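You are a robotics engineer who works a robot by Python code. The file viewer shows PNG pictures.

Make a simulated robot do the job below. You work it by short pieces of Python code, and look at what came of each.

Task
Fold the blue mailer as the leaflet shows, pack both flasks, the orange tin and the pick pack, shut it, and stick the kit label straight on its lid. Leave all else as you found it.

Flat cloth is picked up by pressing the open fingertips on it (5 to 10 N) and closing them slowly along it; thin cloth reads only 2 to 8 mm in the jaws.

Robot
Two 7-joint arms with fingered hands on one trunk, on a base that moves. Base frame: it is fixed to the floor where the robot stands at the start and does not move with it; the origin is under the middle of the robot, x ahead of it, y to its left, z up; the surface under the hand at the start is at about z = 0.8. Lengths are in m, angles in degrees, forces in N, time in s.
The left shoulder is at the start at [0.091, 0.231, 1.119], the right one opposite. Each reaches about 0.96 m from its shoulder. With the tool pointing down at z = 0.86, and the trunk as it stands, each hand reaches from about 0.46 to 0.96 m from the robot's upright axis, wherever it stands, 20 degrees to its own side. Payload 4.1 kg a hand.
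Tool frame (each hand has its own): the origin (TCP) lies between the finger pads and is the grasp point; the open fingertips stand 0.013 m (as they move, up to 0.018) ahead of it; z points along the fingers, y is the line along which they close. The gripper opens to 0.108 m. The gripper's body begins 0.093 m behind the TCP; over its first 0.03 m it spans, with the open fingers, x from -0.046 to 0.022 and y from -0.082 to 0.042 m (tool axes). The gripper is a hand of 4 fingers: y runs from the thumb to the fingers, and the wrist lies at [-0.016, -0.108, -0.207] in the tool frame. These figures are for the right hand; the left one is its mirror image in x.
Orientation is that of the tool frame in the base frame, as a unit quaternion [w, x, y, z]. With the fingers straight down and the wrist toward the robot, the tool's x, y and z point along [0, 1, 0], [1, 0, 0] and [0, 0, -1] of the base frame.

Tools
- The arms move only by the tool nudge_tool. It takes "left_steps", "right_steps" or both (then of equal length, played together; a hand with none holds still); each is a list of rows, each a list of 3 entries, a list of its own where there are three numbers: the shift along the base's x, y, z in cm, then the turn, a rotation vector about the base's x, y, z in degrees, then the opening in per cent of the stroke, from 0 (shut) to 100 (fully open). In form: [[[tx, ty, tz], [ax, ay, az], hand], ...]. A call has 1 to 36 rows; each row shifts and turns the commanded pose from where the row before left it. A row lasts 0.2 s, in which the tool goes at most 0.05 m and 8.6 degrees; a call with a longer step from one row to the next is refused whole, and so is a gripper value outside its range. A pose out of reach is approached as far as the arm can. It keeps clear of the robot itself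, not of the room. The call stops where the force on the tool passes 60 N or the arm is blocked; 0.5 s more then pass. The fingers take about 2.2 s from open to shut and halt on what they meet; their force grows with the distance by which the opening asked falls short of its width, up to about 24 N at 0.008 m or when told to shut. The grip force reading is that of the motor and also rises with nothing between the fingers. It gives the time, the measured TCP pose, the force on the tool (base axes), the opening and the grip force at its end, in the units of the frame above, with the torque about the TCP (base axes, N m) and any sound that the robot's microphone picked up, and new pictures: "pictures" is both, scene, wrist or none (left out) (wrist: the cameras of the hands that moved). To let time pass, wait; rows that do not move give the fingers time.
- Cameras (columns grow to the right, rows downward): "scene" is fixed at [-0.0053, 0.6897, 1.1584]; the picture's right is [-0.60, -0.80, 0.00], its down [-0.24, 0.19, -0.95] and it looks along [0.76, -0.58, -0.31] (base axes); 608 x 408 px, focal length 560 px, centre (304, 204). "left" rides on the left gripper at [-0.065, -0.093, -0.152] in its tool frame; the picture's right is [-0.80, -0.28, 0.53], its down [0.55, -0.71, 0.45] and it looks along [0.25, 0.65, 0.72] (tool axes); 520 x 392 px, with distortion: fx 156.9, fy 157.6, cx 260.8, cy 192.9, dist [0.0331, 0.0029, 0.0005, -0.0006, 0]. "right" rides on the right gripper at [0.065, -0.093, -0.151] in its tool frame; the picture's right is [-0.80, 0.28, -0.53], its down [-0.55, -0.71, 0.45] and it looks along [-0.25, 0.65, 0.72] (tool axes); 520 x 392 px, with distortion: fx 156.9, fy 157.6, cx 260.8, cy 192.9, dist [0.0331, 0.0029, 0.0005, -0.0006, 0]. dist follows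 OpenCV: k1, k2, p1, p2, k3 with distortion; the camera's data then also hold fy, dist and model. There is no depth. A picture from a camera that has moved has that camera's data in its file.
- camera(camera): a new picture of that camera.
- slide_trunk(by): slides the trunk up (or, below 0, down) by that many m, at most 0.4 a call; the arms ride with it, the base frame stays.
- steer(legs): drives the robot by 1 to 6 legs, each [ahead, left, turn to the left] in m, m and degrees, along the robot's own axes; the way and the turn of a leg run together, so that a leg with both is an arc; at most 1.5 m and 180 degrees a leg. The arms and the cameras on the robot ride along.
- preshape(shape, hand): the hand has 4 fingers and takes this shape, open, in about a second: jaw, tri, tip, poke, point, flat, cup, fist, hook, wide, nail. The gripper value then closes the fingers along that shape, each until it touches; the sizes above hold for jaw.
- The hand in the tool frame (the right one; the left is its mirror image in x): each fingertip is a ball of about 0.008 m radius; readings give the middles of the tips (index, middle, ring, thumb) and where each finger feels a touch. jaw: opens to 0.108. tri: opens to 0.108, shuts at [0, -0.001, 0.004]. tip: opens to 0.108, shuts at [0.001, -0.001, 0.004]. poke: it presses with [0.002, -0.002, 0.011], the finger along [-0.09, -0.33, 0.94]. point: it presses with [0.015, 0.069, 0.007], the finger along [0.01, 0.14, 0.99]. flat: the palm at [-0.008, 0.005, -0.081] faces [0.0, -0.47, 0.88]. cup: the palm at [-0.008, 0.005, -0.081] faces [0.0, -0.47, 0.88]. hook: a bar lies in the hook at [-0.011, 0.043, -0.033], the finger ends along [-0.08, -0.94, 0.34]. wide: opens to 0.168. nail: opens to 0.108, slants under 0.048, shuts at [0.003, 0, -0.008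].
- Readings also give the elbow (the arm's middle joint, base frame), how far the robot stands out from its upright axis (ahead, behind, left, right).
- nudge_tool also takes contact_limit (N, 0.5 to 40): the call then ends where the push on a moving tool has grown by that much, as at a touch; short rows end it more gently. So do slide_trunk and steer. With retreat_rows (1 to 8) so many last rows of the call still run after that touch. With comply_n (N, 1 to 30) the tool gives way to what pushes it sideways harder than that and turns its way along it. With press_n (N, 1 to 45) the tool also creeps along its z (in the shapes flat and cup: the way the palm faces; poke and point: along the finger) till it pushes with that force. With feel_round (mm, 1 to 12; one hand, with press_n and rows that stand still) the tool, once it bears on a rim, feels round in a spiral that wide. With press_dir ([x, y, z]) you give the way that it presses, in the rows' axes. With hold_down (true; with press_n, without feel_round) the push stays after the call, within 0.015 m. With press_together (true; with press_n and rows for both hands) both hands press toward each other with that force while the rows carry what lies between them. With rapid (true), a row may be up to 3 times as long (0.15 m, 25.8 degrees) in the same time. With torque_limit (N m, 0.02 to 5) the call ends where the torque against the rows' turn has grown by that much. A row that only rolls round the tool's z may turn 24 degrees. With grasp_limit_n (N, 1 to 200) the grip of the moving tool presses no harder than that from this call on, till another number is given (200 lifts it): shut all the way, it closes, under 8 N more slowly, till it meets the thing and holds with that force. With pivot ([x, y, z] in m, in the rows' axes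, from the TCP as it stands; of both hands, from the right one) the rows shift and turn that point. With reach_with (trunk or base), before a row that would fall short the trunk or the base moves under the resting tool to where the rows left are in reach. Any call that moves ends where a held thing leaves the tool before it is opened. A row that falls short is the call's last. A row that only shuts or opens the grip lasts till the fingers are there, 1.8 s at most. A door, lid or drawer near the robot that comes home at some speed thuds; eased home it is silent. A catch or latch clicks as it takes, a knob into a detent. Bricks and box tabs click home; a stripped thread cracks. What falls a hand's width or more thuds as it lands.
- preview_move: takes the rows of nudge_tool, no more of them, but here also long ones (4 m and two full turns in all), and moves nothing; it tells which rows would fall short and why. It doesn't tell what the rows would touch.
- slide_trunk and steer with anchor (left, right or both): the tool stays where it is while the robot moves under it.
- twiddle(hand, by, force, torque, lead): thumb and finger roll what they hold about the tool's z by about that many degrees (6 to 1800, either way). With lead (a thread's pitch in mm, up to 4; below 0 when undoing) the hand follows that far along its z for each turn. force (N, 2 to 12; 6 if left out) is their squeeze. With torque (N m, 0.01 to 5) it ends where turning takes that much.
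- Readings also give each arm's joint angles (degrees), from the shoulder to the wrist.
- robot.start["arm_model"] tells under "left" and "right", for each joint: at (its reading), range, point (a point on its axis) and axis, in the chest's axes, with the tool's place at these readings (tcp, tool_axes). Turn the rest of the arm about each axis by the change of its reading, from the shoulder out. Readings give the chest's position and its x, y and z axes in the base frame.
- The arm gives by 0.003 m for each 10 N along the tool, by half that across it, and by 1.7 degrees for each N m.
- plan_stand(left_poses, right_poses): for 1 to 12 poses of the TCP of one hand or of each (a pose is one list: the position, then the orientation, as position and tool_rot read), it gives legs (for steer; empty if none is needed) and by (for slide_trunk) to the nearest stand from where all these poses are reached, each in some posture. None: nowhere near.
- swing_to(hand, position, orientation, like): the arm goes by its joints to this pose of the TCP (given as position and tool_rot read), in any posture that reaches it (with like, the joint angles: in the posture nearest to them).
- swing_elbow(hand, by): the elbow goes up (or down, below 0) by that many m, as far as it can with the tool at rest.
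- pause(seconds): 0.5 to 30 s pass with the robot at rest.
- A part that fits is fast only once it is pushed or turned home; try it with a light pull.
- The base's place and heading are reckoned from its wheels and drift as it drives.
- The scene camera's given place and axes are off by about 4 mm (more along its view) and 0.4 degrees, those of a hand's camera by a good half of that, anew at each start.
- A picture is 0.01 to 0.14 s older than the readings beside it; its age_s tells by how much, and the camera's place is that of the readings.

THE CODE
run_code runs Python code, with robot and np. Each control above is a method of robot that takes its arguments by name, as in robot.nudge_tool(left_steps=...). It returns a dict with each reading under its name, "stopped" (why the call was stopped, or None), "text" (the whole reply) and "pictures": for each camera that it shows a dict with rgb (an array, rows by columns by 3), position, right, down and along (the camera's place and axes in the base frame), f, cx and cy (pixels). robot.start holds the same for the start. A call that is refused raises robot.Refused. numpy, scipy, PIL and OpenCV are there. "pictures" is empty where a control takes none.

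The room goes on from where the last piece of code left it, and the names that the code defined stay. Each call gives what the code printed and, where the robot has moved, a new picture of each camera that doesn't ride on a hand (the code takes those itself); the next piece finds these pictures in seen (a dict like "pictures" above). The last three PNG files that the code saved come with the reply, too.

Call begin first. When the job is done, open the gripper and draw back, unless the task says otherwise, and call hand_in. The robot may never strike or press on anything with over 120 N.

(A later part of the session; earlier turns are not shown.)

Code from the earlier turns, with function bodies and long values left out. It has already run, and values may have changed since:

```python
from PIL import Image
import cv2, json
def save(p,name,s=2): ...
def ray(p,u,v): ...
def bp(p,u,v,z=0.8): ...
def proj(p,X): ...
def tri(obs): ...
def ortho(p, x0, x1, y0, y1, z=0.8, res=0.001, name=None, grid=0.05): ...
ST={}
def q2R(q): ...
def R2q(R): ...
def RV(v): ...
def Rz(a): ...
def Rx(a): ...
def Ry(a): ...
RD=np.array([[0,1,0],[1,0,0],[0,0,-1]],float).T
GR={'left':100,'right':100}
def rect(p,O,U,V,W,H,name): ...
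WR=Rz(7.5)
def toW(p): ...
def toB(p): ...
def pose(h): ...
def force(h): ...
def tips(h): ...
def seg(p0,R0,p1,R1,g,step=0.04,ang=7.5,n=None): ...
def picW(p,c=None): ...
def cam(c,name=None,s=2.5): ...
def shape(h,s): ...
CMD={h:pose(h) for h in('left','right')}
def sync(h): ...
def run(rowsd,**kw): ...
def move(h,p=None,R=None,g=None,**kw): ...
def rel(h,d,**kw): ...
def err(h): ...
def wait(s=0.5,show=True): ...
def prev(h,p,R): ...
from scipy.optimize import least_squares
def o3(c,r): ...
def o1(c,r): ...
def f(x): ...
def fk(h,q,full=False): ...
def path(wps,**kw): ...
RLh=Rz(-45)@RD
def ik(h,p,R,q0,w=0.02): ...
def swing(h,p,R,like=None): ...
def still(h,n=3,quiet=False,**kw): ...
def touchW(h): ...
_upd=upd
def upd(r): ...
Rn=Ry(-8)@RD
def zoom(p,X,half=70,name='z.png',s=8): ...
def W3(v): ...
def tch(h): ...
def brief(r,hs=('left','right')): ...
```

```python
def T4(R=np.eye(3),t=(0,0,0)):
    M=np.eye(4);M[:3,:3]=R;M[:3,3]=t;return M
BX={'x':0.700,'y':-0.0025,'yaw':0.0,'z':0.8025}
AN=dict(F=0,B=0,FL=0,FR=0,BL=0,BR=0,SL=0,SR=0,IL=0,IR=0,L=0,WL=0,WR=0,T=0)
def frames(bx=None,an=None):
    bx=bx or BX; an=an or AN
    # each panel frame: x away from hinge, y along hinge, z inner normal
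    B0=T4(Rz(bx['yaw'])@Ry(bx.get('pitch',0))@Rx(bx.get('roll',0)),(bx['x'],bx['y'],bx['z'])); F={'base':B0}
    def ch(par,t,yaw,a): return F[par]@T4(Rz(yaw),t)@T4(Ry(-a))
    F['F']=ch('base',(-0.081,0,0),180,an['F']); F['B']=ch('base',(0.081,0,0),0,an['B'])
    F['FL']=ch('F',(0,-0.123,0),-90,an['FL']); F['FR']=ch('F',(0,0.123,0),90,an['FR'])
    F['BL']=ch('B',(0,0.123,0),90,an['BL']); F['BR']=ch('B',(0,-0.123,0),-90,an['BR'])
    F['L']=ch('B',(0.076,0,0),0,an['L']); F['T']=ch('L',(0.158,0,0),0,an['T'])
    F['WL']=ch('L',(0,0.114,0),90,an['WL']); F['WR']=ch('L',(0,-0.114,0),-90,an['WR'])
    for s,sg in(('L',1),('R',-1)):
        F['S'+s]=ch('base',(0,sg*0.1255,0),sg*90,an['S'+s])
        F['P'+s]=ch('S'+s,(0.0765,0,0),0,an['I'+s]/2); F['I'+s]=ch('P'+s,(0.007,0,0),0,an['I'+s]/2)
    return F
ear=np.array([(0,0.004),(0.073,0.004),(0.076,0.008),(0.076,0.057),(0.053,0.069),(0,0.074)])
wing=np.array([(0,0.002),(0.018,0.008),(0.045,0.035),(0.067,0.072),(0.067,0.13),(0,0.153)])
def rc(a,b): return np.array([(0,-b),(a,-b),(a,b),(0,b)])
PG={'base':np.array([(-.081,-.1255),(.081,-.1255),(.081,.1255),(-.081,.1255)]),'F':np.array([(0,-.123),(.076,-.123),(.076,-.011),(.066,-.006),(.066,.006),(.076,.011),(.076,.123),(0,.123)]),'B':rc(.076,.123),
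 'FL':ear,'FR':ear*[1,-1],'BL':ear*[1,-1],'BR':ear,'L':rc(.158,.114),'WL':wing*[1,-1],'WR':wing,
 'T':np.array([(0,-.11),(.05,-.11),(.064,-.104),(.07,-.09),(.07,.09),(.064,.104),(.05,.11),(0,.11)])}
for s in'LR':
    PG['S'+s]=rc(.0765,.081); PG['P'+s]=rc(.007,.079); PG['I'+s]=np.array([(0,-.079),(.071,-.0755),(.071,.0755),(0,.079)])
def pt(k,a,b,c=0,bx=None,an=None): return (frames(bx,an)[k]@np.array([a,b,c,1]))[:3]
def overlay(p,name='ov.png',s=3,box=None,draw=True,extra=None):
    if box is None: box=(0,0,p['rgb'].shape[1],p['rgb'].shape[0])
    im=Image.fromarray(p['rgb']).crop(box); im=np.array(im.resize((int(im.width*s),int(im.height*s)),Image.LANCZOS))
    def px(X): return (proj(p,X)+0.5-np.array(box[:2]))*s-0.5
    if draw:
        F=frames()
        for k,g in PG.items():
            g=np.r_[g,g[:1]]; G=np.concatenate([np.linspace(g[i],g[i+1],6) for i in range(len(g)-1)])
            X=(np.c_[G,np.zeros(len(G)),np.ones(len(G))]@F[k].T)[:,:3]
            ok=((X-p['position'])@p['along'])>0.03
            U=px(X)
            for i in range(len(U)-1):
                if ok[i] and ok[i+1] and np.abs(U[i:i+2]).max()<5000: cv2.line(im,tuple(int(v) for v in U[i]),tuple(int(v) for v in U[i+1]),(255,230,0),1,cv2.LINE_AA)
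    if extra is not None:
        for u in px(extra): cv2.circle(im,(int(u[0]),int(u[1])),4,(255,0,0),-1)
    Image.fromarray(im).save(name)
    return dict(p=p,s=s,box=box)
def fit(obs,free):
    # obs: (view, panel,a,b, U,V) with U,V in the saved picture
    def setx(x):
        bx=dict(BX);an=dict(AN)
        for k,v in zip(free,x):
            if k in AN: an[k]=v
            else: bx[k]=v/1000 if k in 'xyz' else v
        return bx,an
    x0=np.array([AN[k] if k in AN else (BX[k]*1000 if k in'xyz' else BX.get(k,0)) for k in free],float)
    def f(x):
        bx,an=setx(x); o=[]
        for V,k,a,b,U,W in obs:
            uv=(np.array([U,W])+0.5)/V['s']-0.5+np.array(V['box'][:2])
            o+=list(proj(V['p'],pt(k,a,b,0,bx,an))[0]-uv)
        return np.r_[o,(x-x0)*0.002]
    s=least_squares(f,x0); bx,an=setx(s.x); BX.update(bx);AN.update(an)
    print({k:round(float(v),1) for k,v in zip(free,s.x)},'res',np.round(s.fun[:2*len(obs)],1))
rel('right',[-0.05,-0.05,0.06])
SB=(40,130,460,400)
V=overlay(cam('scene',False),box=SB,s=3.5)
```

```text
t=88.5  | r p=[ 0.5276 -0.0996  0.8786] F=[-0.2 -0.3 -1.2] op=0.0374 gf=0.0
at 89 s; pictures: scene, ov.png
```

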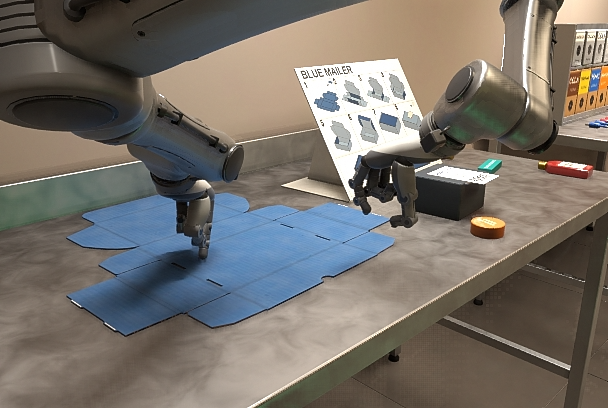

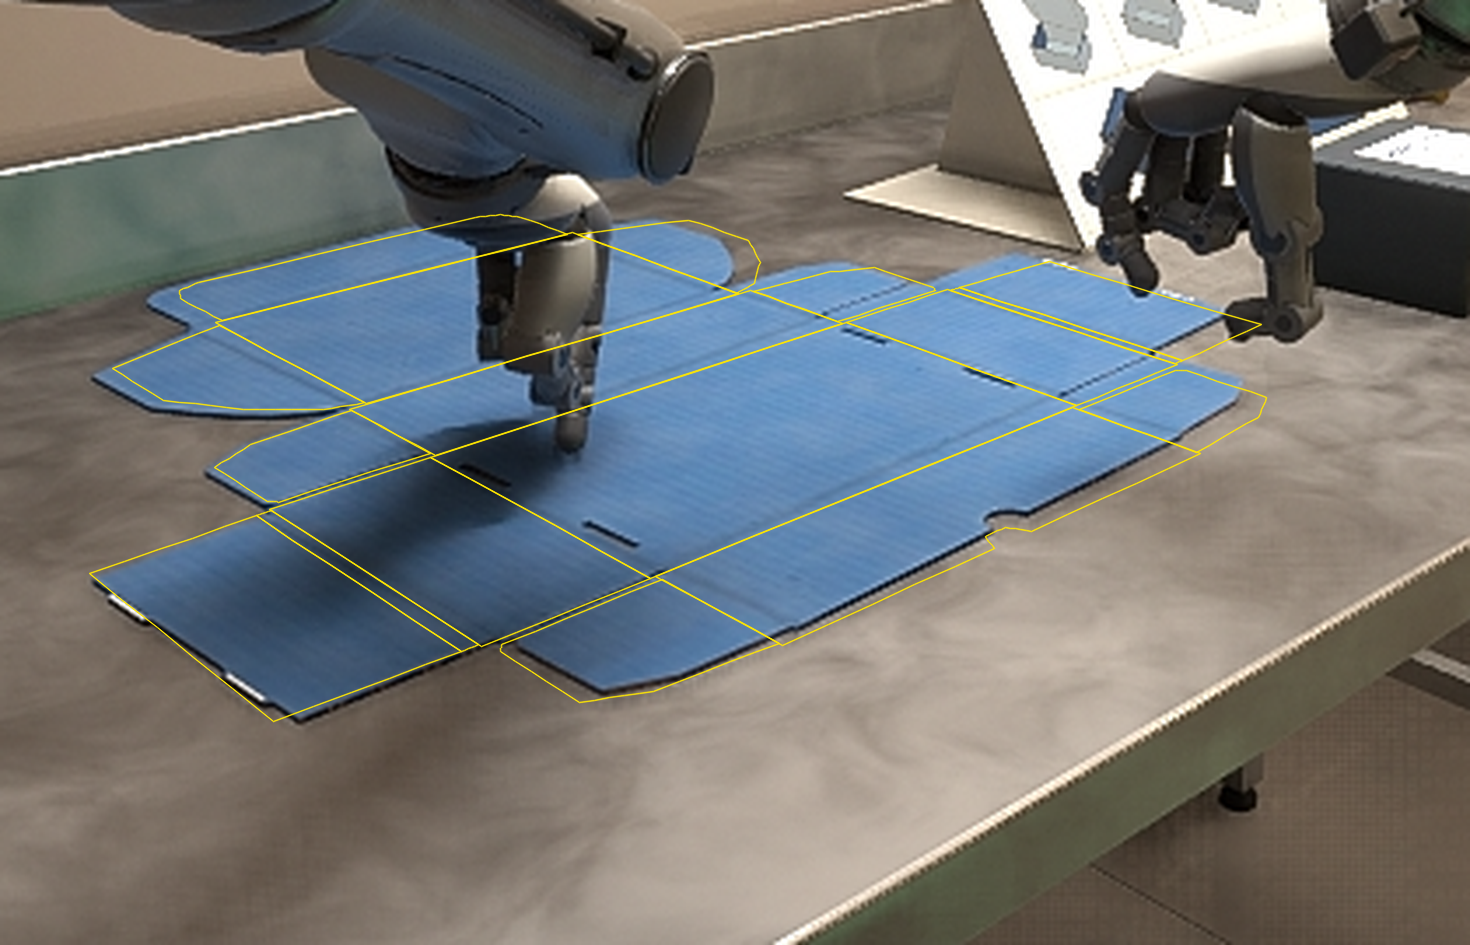

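```python
fit([(V,'IL',.071,-.0755,91,580),(V,'IL',.071,.0755,299,717),(V,'FL',.076,.057,602,688),(V,'WL',.067,-.13,92,377),(V,'FR',.076,-.057,1241,382),(V,'IR',.071,.0755,1015,254)],['x','y','yaw'])
sync('left')
rel('left',[0,0,0.05])
shape('left','jaw')
RL90=Rz(-90)@RD
c=pt('base',0.045,0.035)
move('left',[c[0],c[1],0.83],Rz(BX['yaw'])@RL90)
move('left',[c[0],c[1],0.805],contact_limit=3,step=0.004)
still('left',6,press_n=10)
p0=CMD['left'][0]
tgt=np.array([0.64+0.045,0.02+0.035,p0[2]])
move('left',tgt,RL90,step=0.01,ang=1,press_n=10)
still('left',4,press_n=15,hold_down=True)
BX.update(x=0.64,y=0.02,yaw=0)
V=overlay(cam('scene',False),box=(20,130,460,408),s=3.4)
```

```text
{'x': 710.9, 'y': -5.4, 'yaw': 3.0} res [ 0.3 -0.7 -0.2  0.1  0.1  0.8 -1.1 -0.8  0.6 -0.5  0.2 -0.5]
t=89.4  | l p=[0.7415 0.072  0.8577] F=[0.1 0.2 0. ] op=0.0000 gf=0.1 
t=90.3  | l p=[0.7415 0.0719 0.8575] F=[-0.3  0.1 -0.3] op=0.1043 gf=0.1 
[[-0.0084  0.0608  0.0042]
 [ 0.0105  0.0579  0.0054]
 [ 0.0288  0.0571  0.0017]
 [ 0.0077 -0.0588  0.0035]]
t=92.1  | l p=[0.7534 0.0318 0.8256] F=[ 0.   0.1 -0.2] op=0.1046 gf=0.1 
t=93.5 STOP stopped in row 5 (left hand): the force on the tool changed by as much | l p=[0.7527 0.0308 0.8166] F=[-0.1 -0.3  0.2] op=0.1046 gf=0.1 
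t=95.0  | l p=[0.7533 0.0294 0.8142] F=[-0.7  1.4  7.5] op=0.1038 gf=0.0 tch=[None, [0.7671, -0.0349, 0.8033], None, None] 
t=97.1  | l p=[0.6859 0.0548 0.8148] F=[ 4.  -0.9 10.3] op=0.1037 gf=0.1 tch=[None, [0.6976, -0.0088, 0.8032], None, None] 
t=98.1  | l p=[0.6859 0.0551 0.8148] F=[ 3.4 -1.1 13.8] op=0.1041 gf=0.1 tch=[None, [0.6956, -0.0079, 0.8039], None, None]
at 98 s; pictures: scene, ov.png
```

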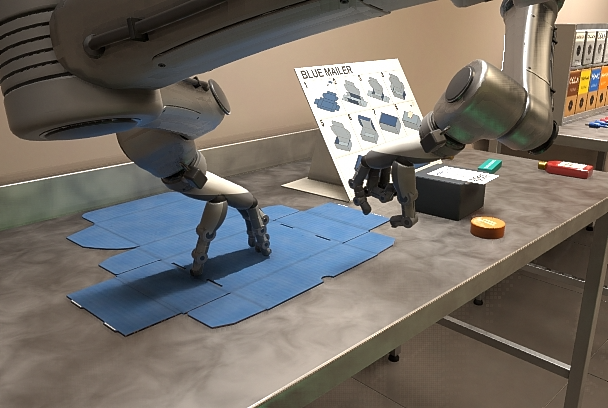

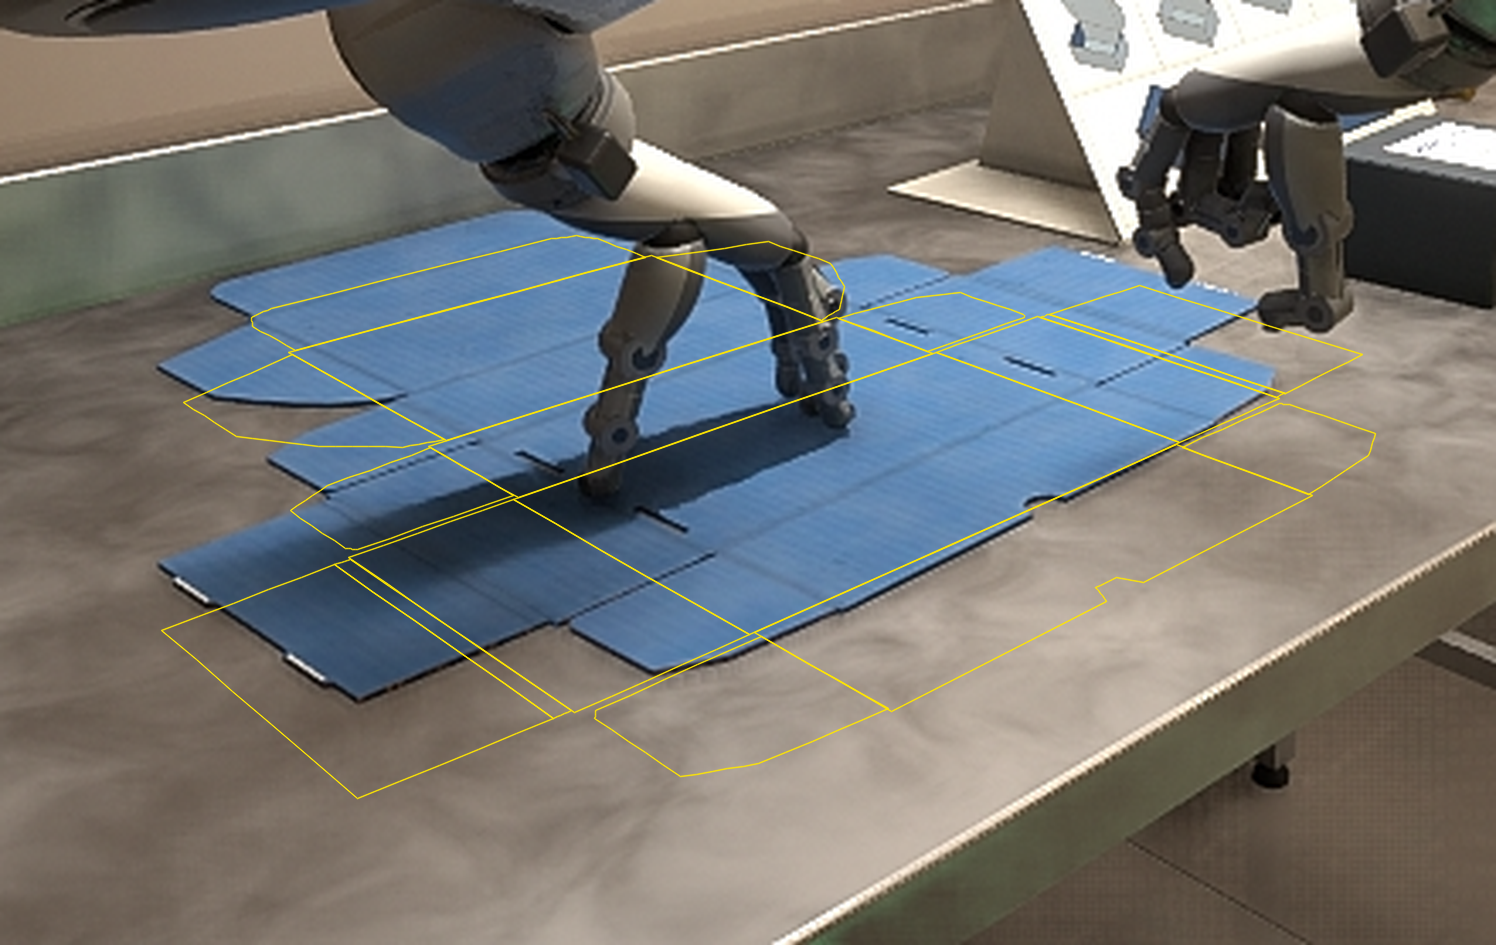

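```python
BX.update(x=0.7109,y=-0.0054,yaw=3.0)
rel('left',[0,0,0.015])
c=pt('base',0.05,0.035)
move('left',[c[0],c[1],0.825],Rx(-1.2)@RL90)
move('left',[c[0],c[1],0.805],contact_limit=3,step=0.004)
still('left',6,press_n=16,hold_down=True)
def thumb_at(h,X,R):
    return np.array(X)-R@np.array(ST[h+'_fingertips'][3])
Rn=Rz(3)@Ry(-3)@RD
e=pt('base',-0.157-0.015,-0.04)
move('right',thumb_at('right',[e[0],e[1],0.825],Rn),Rn)
move('right',thumb_at('right',[e[0],e[1],0.80],Rn),Rn,contact_limit=2,step=0.003)
print(tips('right')[[0,3]], pt('base',-0.157,-0.04))
for i in range(4):
    r=rel('right',[0.003,0,0],step=0.001,press_n=2,press_dir=[0,0,-1])
    print(tips('right')[3])
    if abs(force('right')[0])>6: break
zoom(cam('scene',False),[0.56,-0.05,0.82],half=40,s=12);
```

```text
t=98.8  | l p=[0.684  0.0582 0.8207] F=[ 0.  -0.7 -1.1] op=0.1046 gf=0.0 
t=100.0  | l p=[0.7585 0.0347 0.8179] F=[ 0.1 -1.   0.4] op=0.1047 gf=0.0 
t=101.0 STOP stopped in row 2 (left hand): the force on the tool changed by as much | l p=[0.7594 0.0334 0.8156] F=[-0.8  0.2  0.2] op=0.1047 gf=0.0 tch=[None, [0.7725, -0.0316, 0.8018], None, None] 
t=102.3  | l p=[0.7612 0.0338 0.8138] F=[-1.6  2.3 12.1] op=0.1032 gf=0.2 tch=[None, [0.7734, -0.0301, 0.8027], None, [0.7699, 0.0951, 0.8036]] 
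t=104.1  | r p=[ 0.5738 -0.0519  0.8177] F=[ 0.3 -0.  -0.4] op=0.0374 gf=0.0 
t=106.0 STOP stopped in row 7 (right hand): the force on the tool changed by as muc | r p=[ 0.5719 -0.0491  0.8022] F=[ 0.1 -0.9  1.3] op=0.0376 gf=0.1 tch=[[0.5958, -0.0445, 0.8027], None, None, None] 
[[ 0.5965 -0.0466  0.8117]
 [ 0.5441 -0.0515  0.8099]] [ 0.5562 -0.0536  0.8025]
t=107.3  | r p=[ 0.5745 -0.0503  0.8032] F=[-0.7  0.3  1.2] op=0.0373 gf=0.1 tch=[[0.5977, -0.0456, 0.8038], None, None, None] 
[ 0.5468 -0.0528  0.8109]
t=108.5  | r p=[ 0.577  -0.0498  0.8029] F=[-2.4  0.5  3.3] op=0.0385 gf=0.1 tch=[[0.6011, -0.0447, 0.804], None, None, [0.5538, -0.057, 0.8023]] 
[ 0.5473 -0.0527  0.8102]
t=109.8  | r p=[ 0.5791 -0.0506  0.8026] F=[-2.6 -0.4  1.7] op=0.0382 gf=0.1 tch=[[0.6025, -0.0457, 0.8031], None, None, [0.5545, -0.0556, 0.8016]] 
[ 0.5486 -0.054   0.8099]
t=111.1  | r p=[ 0.5798 -0.0503  0.8028] F=[-8.8 -1.7  3.1] op=0.0405 gf=0.1 tch=[None, None, None, [0.5532, -0.0561, 0.8015]] 
[ 0.5493 -0.0537  0.8101]
at 111 s; pictures: scene, z.png
```

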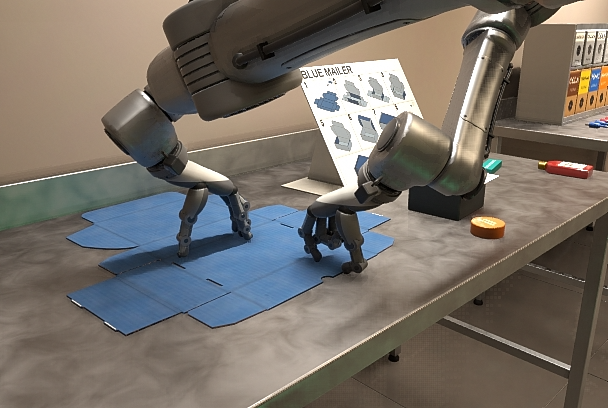

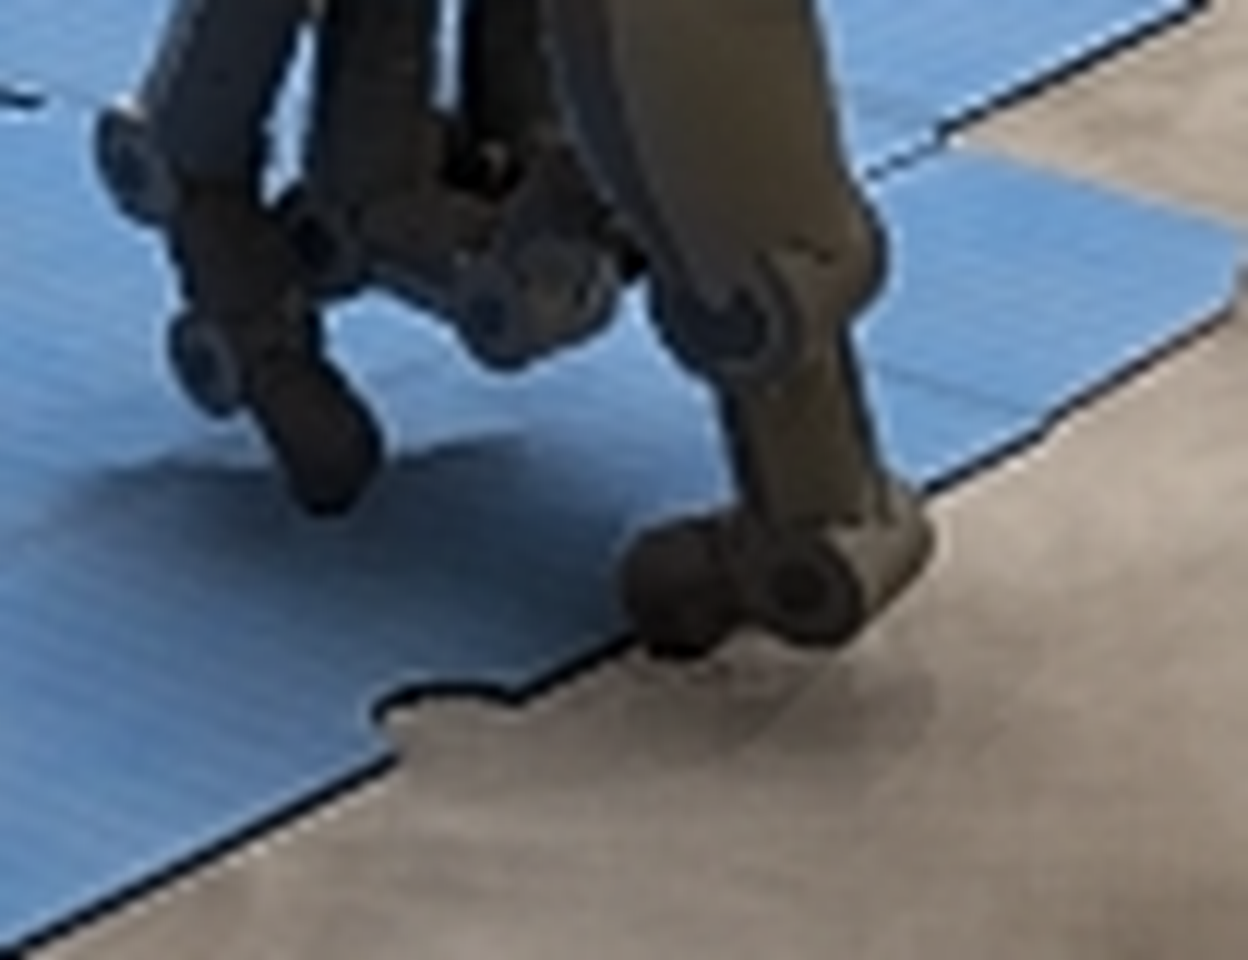

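```python
def about(h,X,dR,d=(0,0,0)):
    p,R=CMD[h]; X=np.array(X); return X+dR@(p-X)+np.array(d), dR@R
ax=Rz(3)@np.array([0,1,0])
for i in range(4):
    X=tips('right')[3]+[0.007,0,-0.007]
    p,R=about('right',X,RV(-ax*4),[0.0003,0,0.004])
    r=move('right',p,R,step=0.001,ang=1,press_n=6,press_dir=W3(Rz(3)@[1,0,0]))
    print(tips('right')[3])
    if abs(force('right')[0])<1.5: break
zoom(cam('scene',False),[0.56,-0.05,0.82],half=60,s=8);
```

```text
t=112.8  | r p=[ 0.5791 -0.0507  0.8063] F=[-8.5 -1.3 -1.1] op=0.0365 gf=0.1 tch=[None, None, None, [0.5587, -0.0578, 0.8052]] 
[ 0.5517 -0.0534  0.8112]
t=114.5  | r p=[ 0.5797 -0.0505  0.8118] F=[-4.6  0.  -0.6] op=0.0365 gf=0.0 tch=[None, None, None, [0.5596, -0.057, 0.8088]] 
[ 0.552  -0.0532  0.8147]
t=116.0  | r p=[ 0.5798 -0.0506  0.8177] F=[-5.4  0.3 -1.4] op=0.0377 gf=0.0 tch=[None, None, None, [0.5578, -0.0579, 0.8114]] 
[ 0.5506 -0.0535  0.8189]
t=117.7  | r p=[ 0.5905 -0.0493  0.8243] F=[-0.4 -0.1 -0.3] op=0.0373 gf=0.0 
[ 0.5617 -0.0521  0.8236]
at 118 s; pictures: scene, z.png
```

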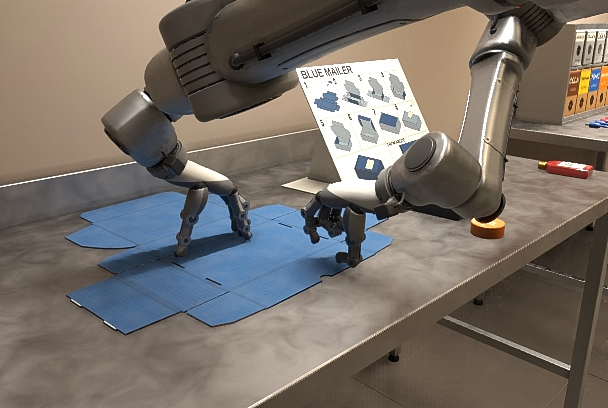

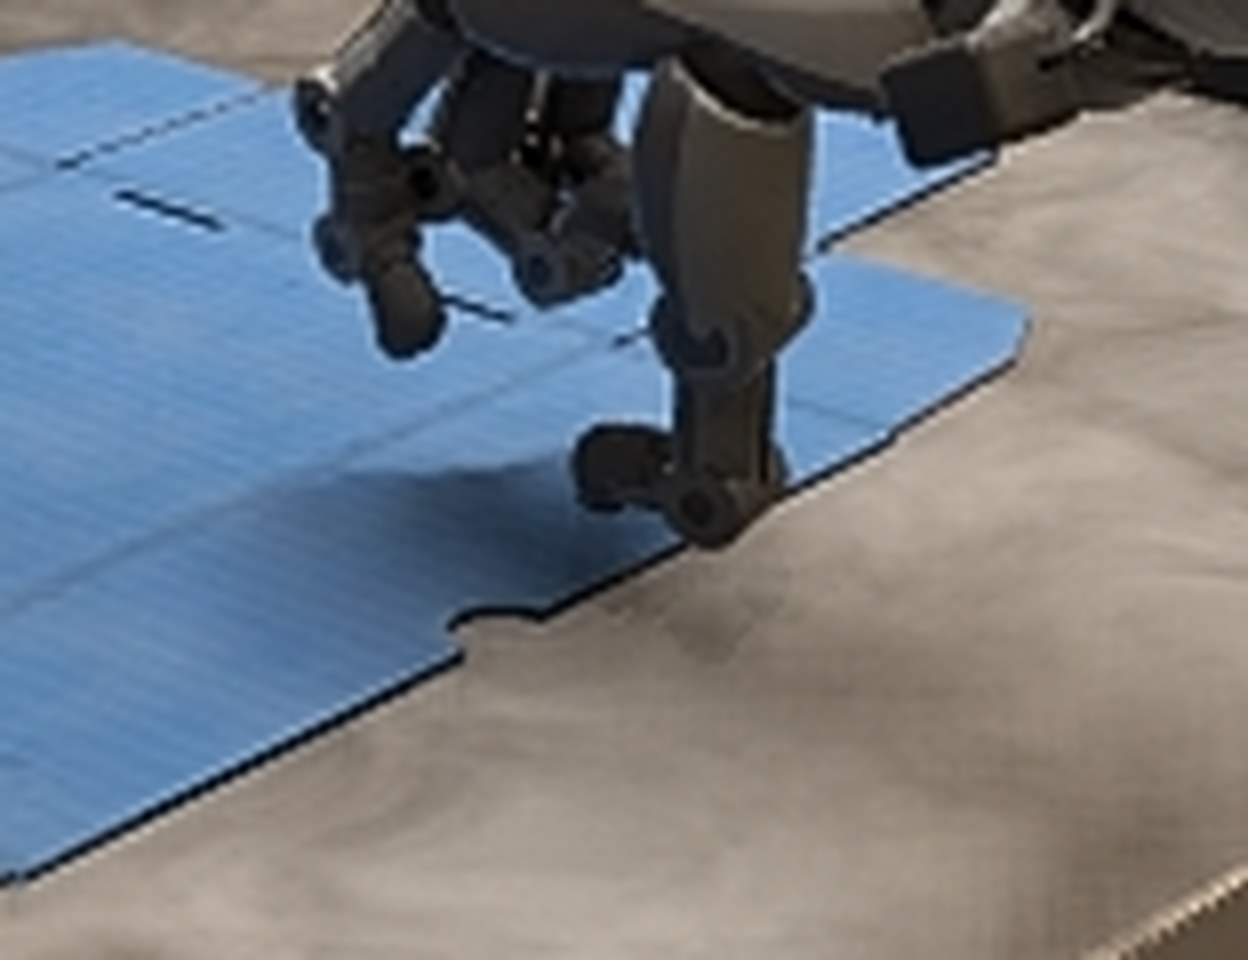

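```python
still('left',4,press_n=24,hold_down=True)
Rn=Rz(3.5)@Ry(-8)@RD
BX.update(x=0.7135,y=-0.006,yaw=3.6)
e=pt('base',-0.157-0.014,-0.04)
move('right',thumb_at('right',[e[0],e[1],0.825],Rn),Rn)
move('right',thumb_at('right',[e[0],e[1],0.80],Rn),Rn,contact_limit=2,step=0.003)
fw=Rz(3.6)@np.array([1,0,0])
for i in range(6):
    r=rel('right',fw*0.003,step=0.001,press_n=1.5,press_dir=[0,0,-1])
    print(tips('right')[3])
    if abs(force('right')[0])>5: break
t0=tips('right')[3].copy(); p0=CMD['right'][0].copy()
wps=[(p0+fw*0.076*(1-np.cos(a))+np.array([0,0,0.076*np.sin(a)]),) for a in np.radians(np.arange(5,41,5))]
r=path({'right':wps},press_n=7,press_dir=W3(fw))
print(tips('right')[3]-t0)
zoom(cam('scene',False),[0.58,-0.05,0.83],half=70,s=7);
```

```text
t=119.0  | l p=[0.7637 0.0341 0.8126] F=[ 1.6  1.7 21.8] op=0.1023 gf=0.0 tch=[None, [0.7738, -0.0311, 0.8024], None, [0.7697, 0.1001, 0.8023]] 
t=119.9  | r p=[ 0.572  -0.0531  0.8206] F=[-0.3 -0.7 -0.1] op=0.0373 gf=0.1 
t=122.1 STOP stopped in row 8 (right hand): the force on the tool changed by as muc | r p=[ 0.5731 -0.0534  0.804 ] F=[ 0.4 -0.7  3.6] op=0.0373 gf=0.0 tch=[None, None, None, [0.5501, -0.0515, 0.8006]] 
t=122.9  | r p=[ 0.5757 -0.0538  0.8034] F=[-0.8 -0.6  1.8] op=0.0385 gf=0.1 tch=[None, None, None, [0.5507, -0.0517, 0.7996]] 
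[ 0.5466 -0.057   0.8082]
t=124.0  | r p=[ 0.5795 -0.0534  0.8035] F=[-0.4  0.7 -1. ] op=0.0370 gf=0.0 
[ 0.5518 -0.0558  0.8083]
t=125.1  | r p=[ 0.5815 -0.0524  0.8051] F=[-2.2  0.1  3.2] op=0.0382 gf=0.0 tch=[None, None, None, [0.5582, -0.0521, 0.8019]] 
[ 0.5527 -0.0549  0.8104]
t=126.2  | r p=[ 0.5834 -0.053   0.8054] F=[-6.8  0.4  1. ] op=0.0406 gf=0.1 tch=[None, None, None, [0.5582, -0.0585, 0.8028]] 
[ 0.5529 -0.056   0.8097]
t=128.3  | r p=[ 0.607  -0.0511  0.8529] F=[ 0.7 -0.6 -1. ] op=0.0374 gf=0.0 
[0.0266 0.0021 0.0483]
at 128 s; pictures: scene, z.png
```

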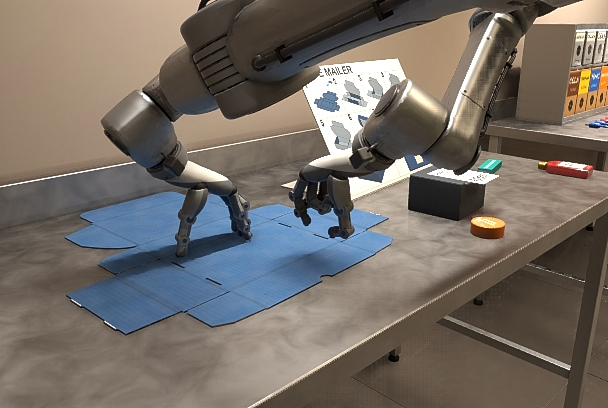

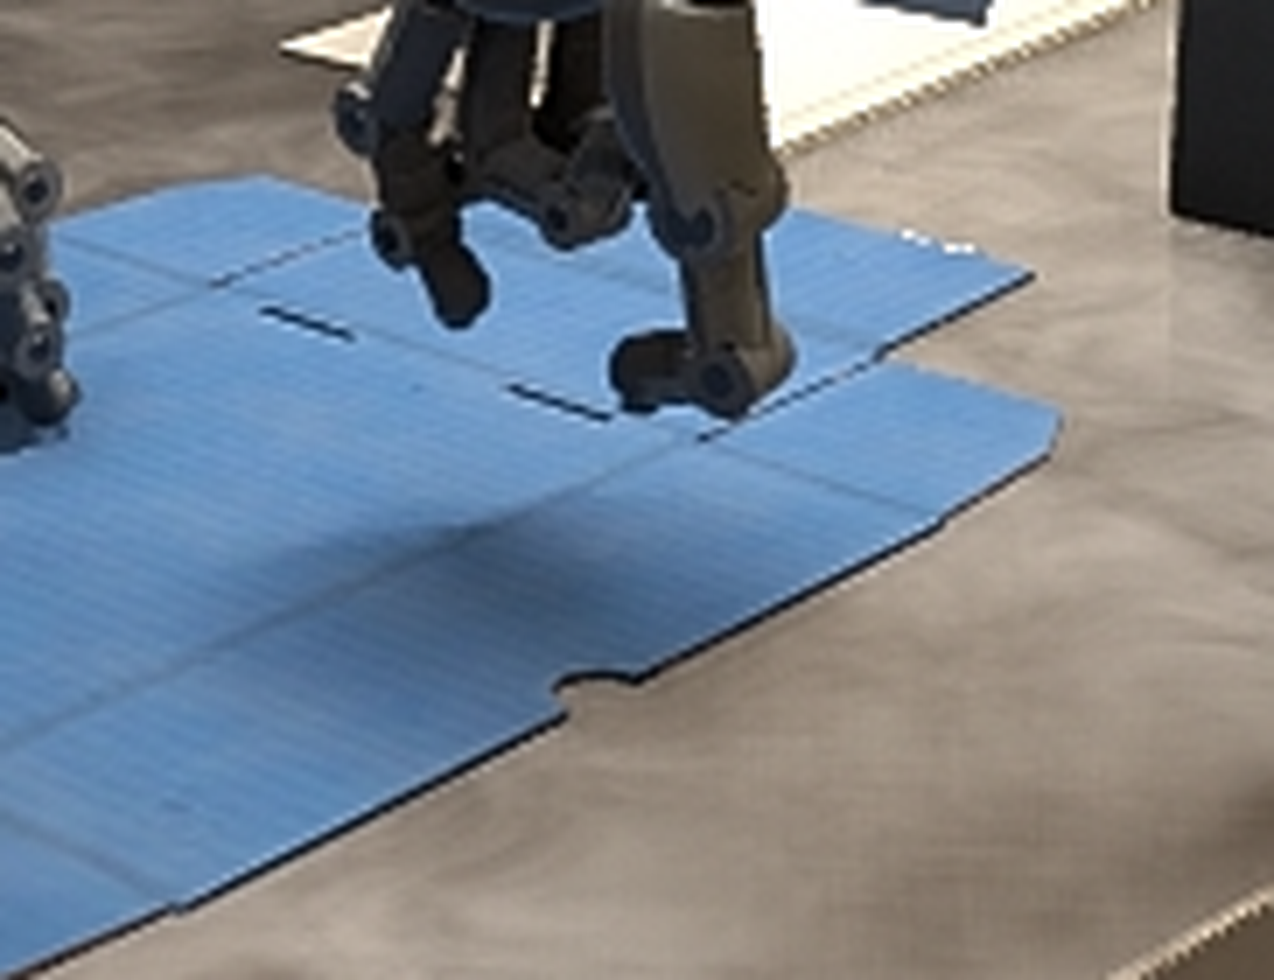

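```python
def nail_in(h,E,fw,tilt=-8,push=4,n=7):
    # E: point on the edge (xy), fw: unit vector into the panel
    yaw=np.degrees(np.arctan2(fw[1],fw[0])); R=Rz(yaw)@Ry(tilt)@RD
    e=np.array(E)-fw*0.015
    move(h,thumb_at(h,[e[0],e[1],0.86],R),R)
    move(h,thumb_at(h,[e[0],e[1],0.82],R),R,quiet=True)
    move(h,thumb_at(h,[e[0],e[1],0.80],R),R,contact_limit=2,step=0.003)
    for i in range(n):
        r=rel(h,fw*0.0025,step=0.00125,press_n=1.5,press_dir=[0,0,-1])
        if -force(h)@fw>push: break
    print(tips(h)[3],E)
fw=Rz(BX['yaw'])@np.array([0,1,0])
nail_in('right',pt('base',-0.115,-0.199),fw)
print(ST['right_joint angles'])
t0=tips('right')[3].copy(); p0=CMD['right'][0].copy()
for aa in ([4,8,12],[16,20,24],[28,32,36,40]):
    wps=[(p0+fw*0.076*(1-np.cos(a))+np.array([0,0,0.076*np.sin(a)]),) for a in np.radians(aa)]
    r=path({'right':wps})
    print(tips('right')[3]-t0)
zoom(cam('scene',False),[0.6,-0.15,0.83],half=60,s=8);cam('right');
```

```text
t=131.9  | r p=[ 0.6083 -0.1989  0.8524] F=[-0.2 -0.3  0.6] op=0.0374 gf=0.1 
t=134.3 STOP stopped in row 5 (right hand): the force on the tool changed by as muc | r p=[ 0.6104 -0.1982  0.8032] F=[-0.7 -0.7  2.3] op=0.0374 gf=0.0 tch=[None, None, None, [0.6073, -0.2218, 0.8006]] 
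t=135.2  | r p=[ 0.6096 -0.1974  0.8043] F=[ 1.  -1.1  4.2] op=0.0374 gf=0.0 tch=[None, None, None, [0.6072, -0.2214, 0.7993]] 
t=136.1  | r p=[ 0.6102 -0.1938  0.8031] F=[-0.9 -0.5  0.3] op=0.0377 gf=0.0 
t=137.0  | r p=[ 0.6097 -0.1902  0.8042] F=[0.  0.2 1.8] op=0.0380 gf=0.1 tch=[None, None, None, [0.6064, -0.2141, 0.8011]] 
t=137.9  | r p=[ 0.6102 -0.1906  0.8047] F=[-1.4 -2.3  4.2] op=0.0377 gf=0.1 tch=[None, None, None, [0.6108, -0.2145, 0.8005]] 
t=138.8  | r p=[ 0.6094 -0.1884  0.8042] F=[-0.1 -5.1  2.8] op=0.0390 gf=0.0 tch=[None, None, None, [0.6133, -0.2127, 0.8013]] 
[ 0.6121 -0.2179  0.8082] [ 0.6112 -0.2118  0.8025]
[67.4, 52.9, -105.8, 72.6, -18.3, 43.2, 69.2]
t=139.9  | r p=[ 0.611  -0.1873  0.821 ] F=[-0.2 -7.1  1. ] op=0.0381 gf=0.0 tch=[None, None, None, [0.6202, -0.2108, 0.8173]] 
[0.0016 0.0011 0.0168]
t=141.0  | r p=[ 0.61   -0.1829  0.8348] F=[-1.  -9.7  3. ] op=0.0385 gf=0.0 tch=[None, None, None, [0.618, -0.2054, 0.8332]] 
[0.0008 0.0062 0.0316]
t=142.3  | r p=[ 0.6094 -0.171   0.8558] F=[-0.6 -8.4  6.8] op=0.0362 gf=0.1 tch=[None, None, None, [0.6154, -0.1901, 0.8537]] 
[-0.0001  0.0197  0.0539]
at 142 s; pictures: scene, z.png, right.png
```

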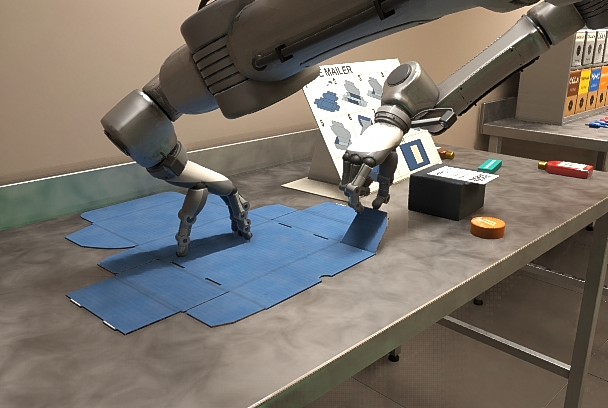

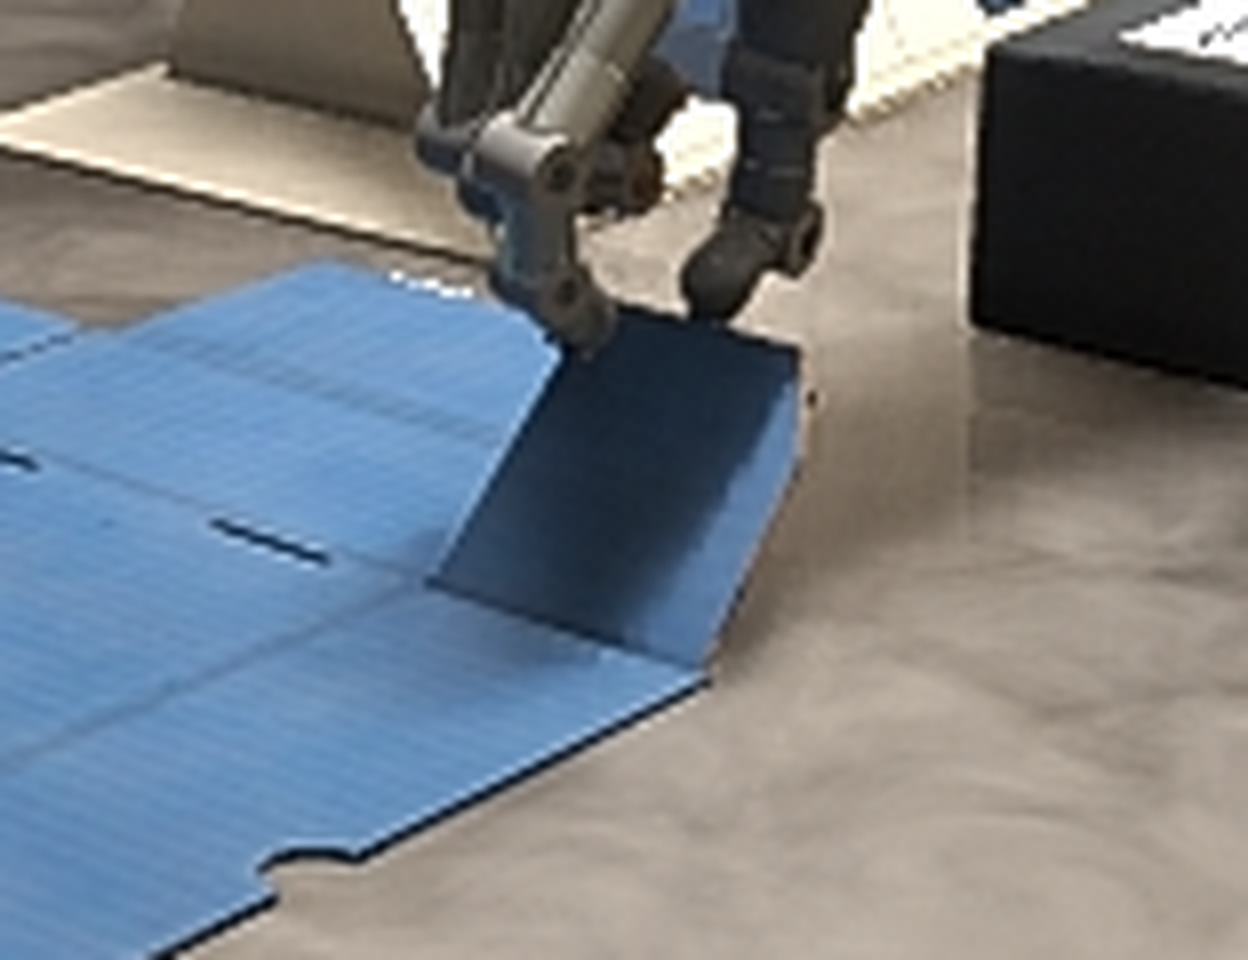

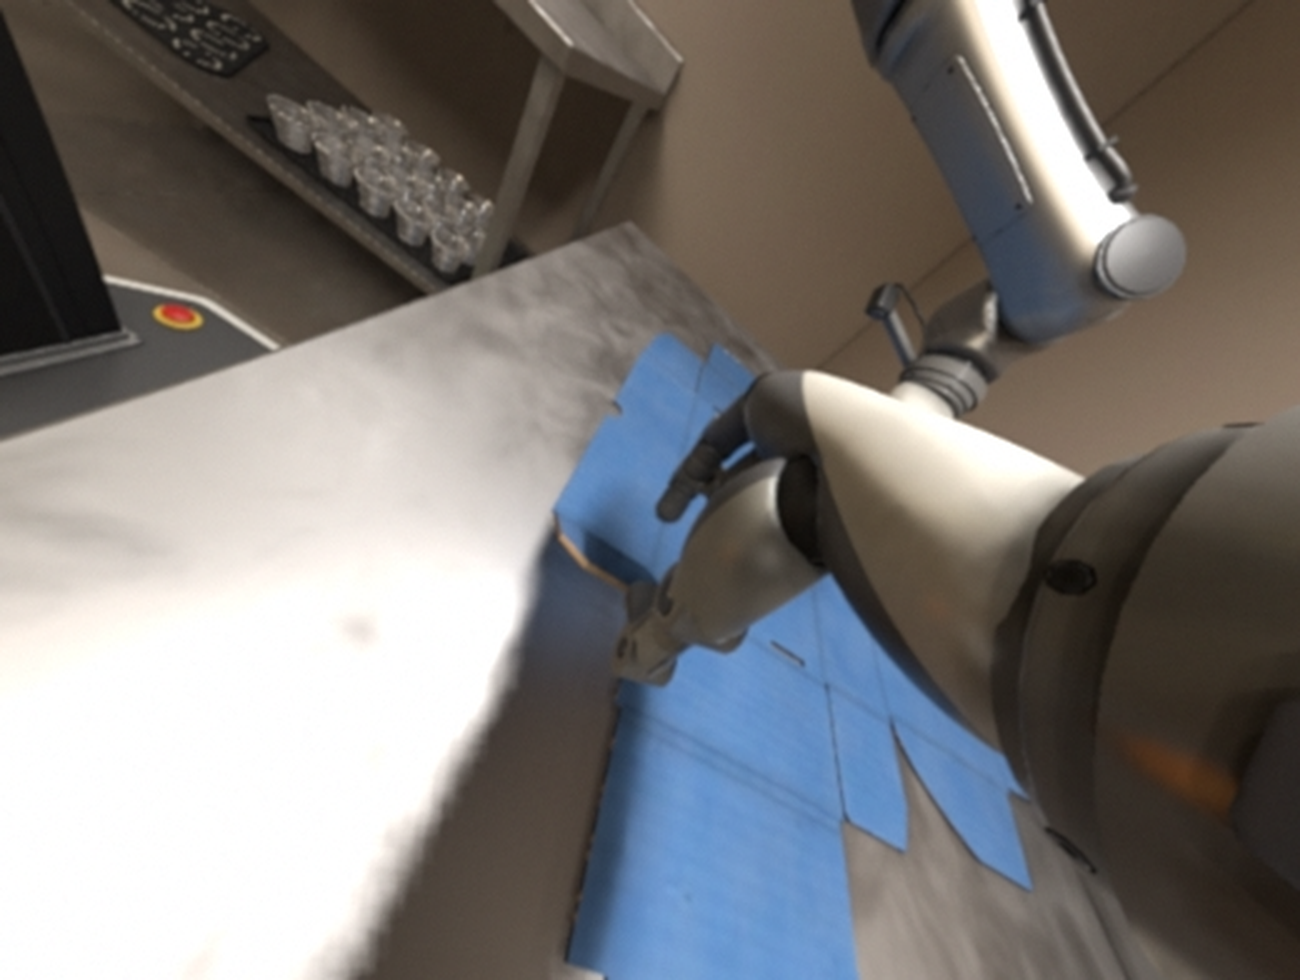

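```python
rel('right',-fw*0.01+[0,0,0.012])
rel('right',[-0.05,0,0.05])
AN['FR']=25
V=overlay(cam('scene',False),box=(250,150,450,320),s=7)
wait(5)
V2=overlay(cam('scene',False),box=(250,150,450,320),s=7,name='ov2.png',draw=False)
```

```text
t=143.6  | r p=[ 0.6088 -0.1792  0.8657] F=[0.1 0.3 0.4] op=0.0377 gf=0.0 
t=144.5  | r p=[ 0.5607 -0.1772  0.9159] F=[-0.4  0.3 -0.1] op=0.0377 gf=0.1 
t=149.5  | l p=[0.7626 0.0311 0.814 ] F=[ 0.1  3.5 24.9] op=0.1019 gf=0.1 tch=[None, [0.7724, -0.0326, 0.804], None, [0.7687, 0.0954, 0.8034]] | r p=[ 0.5605 -0.1767  0.9156] F=[ 0.  -0.   0.1] op=0.0377 gf=0.2
at 150 s; pictures: scene, ov.png, ov2.png
```

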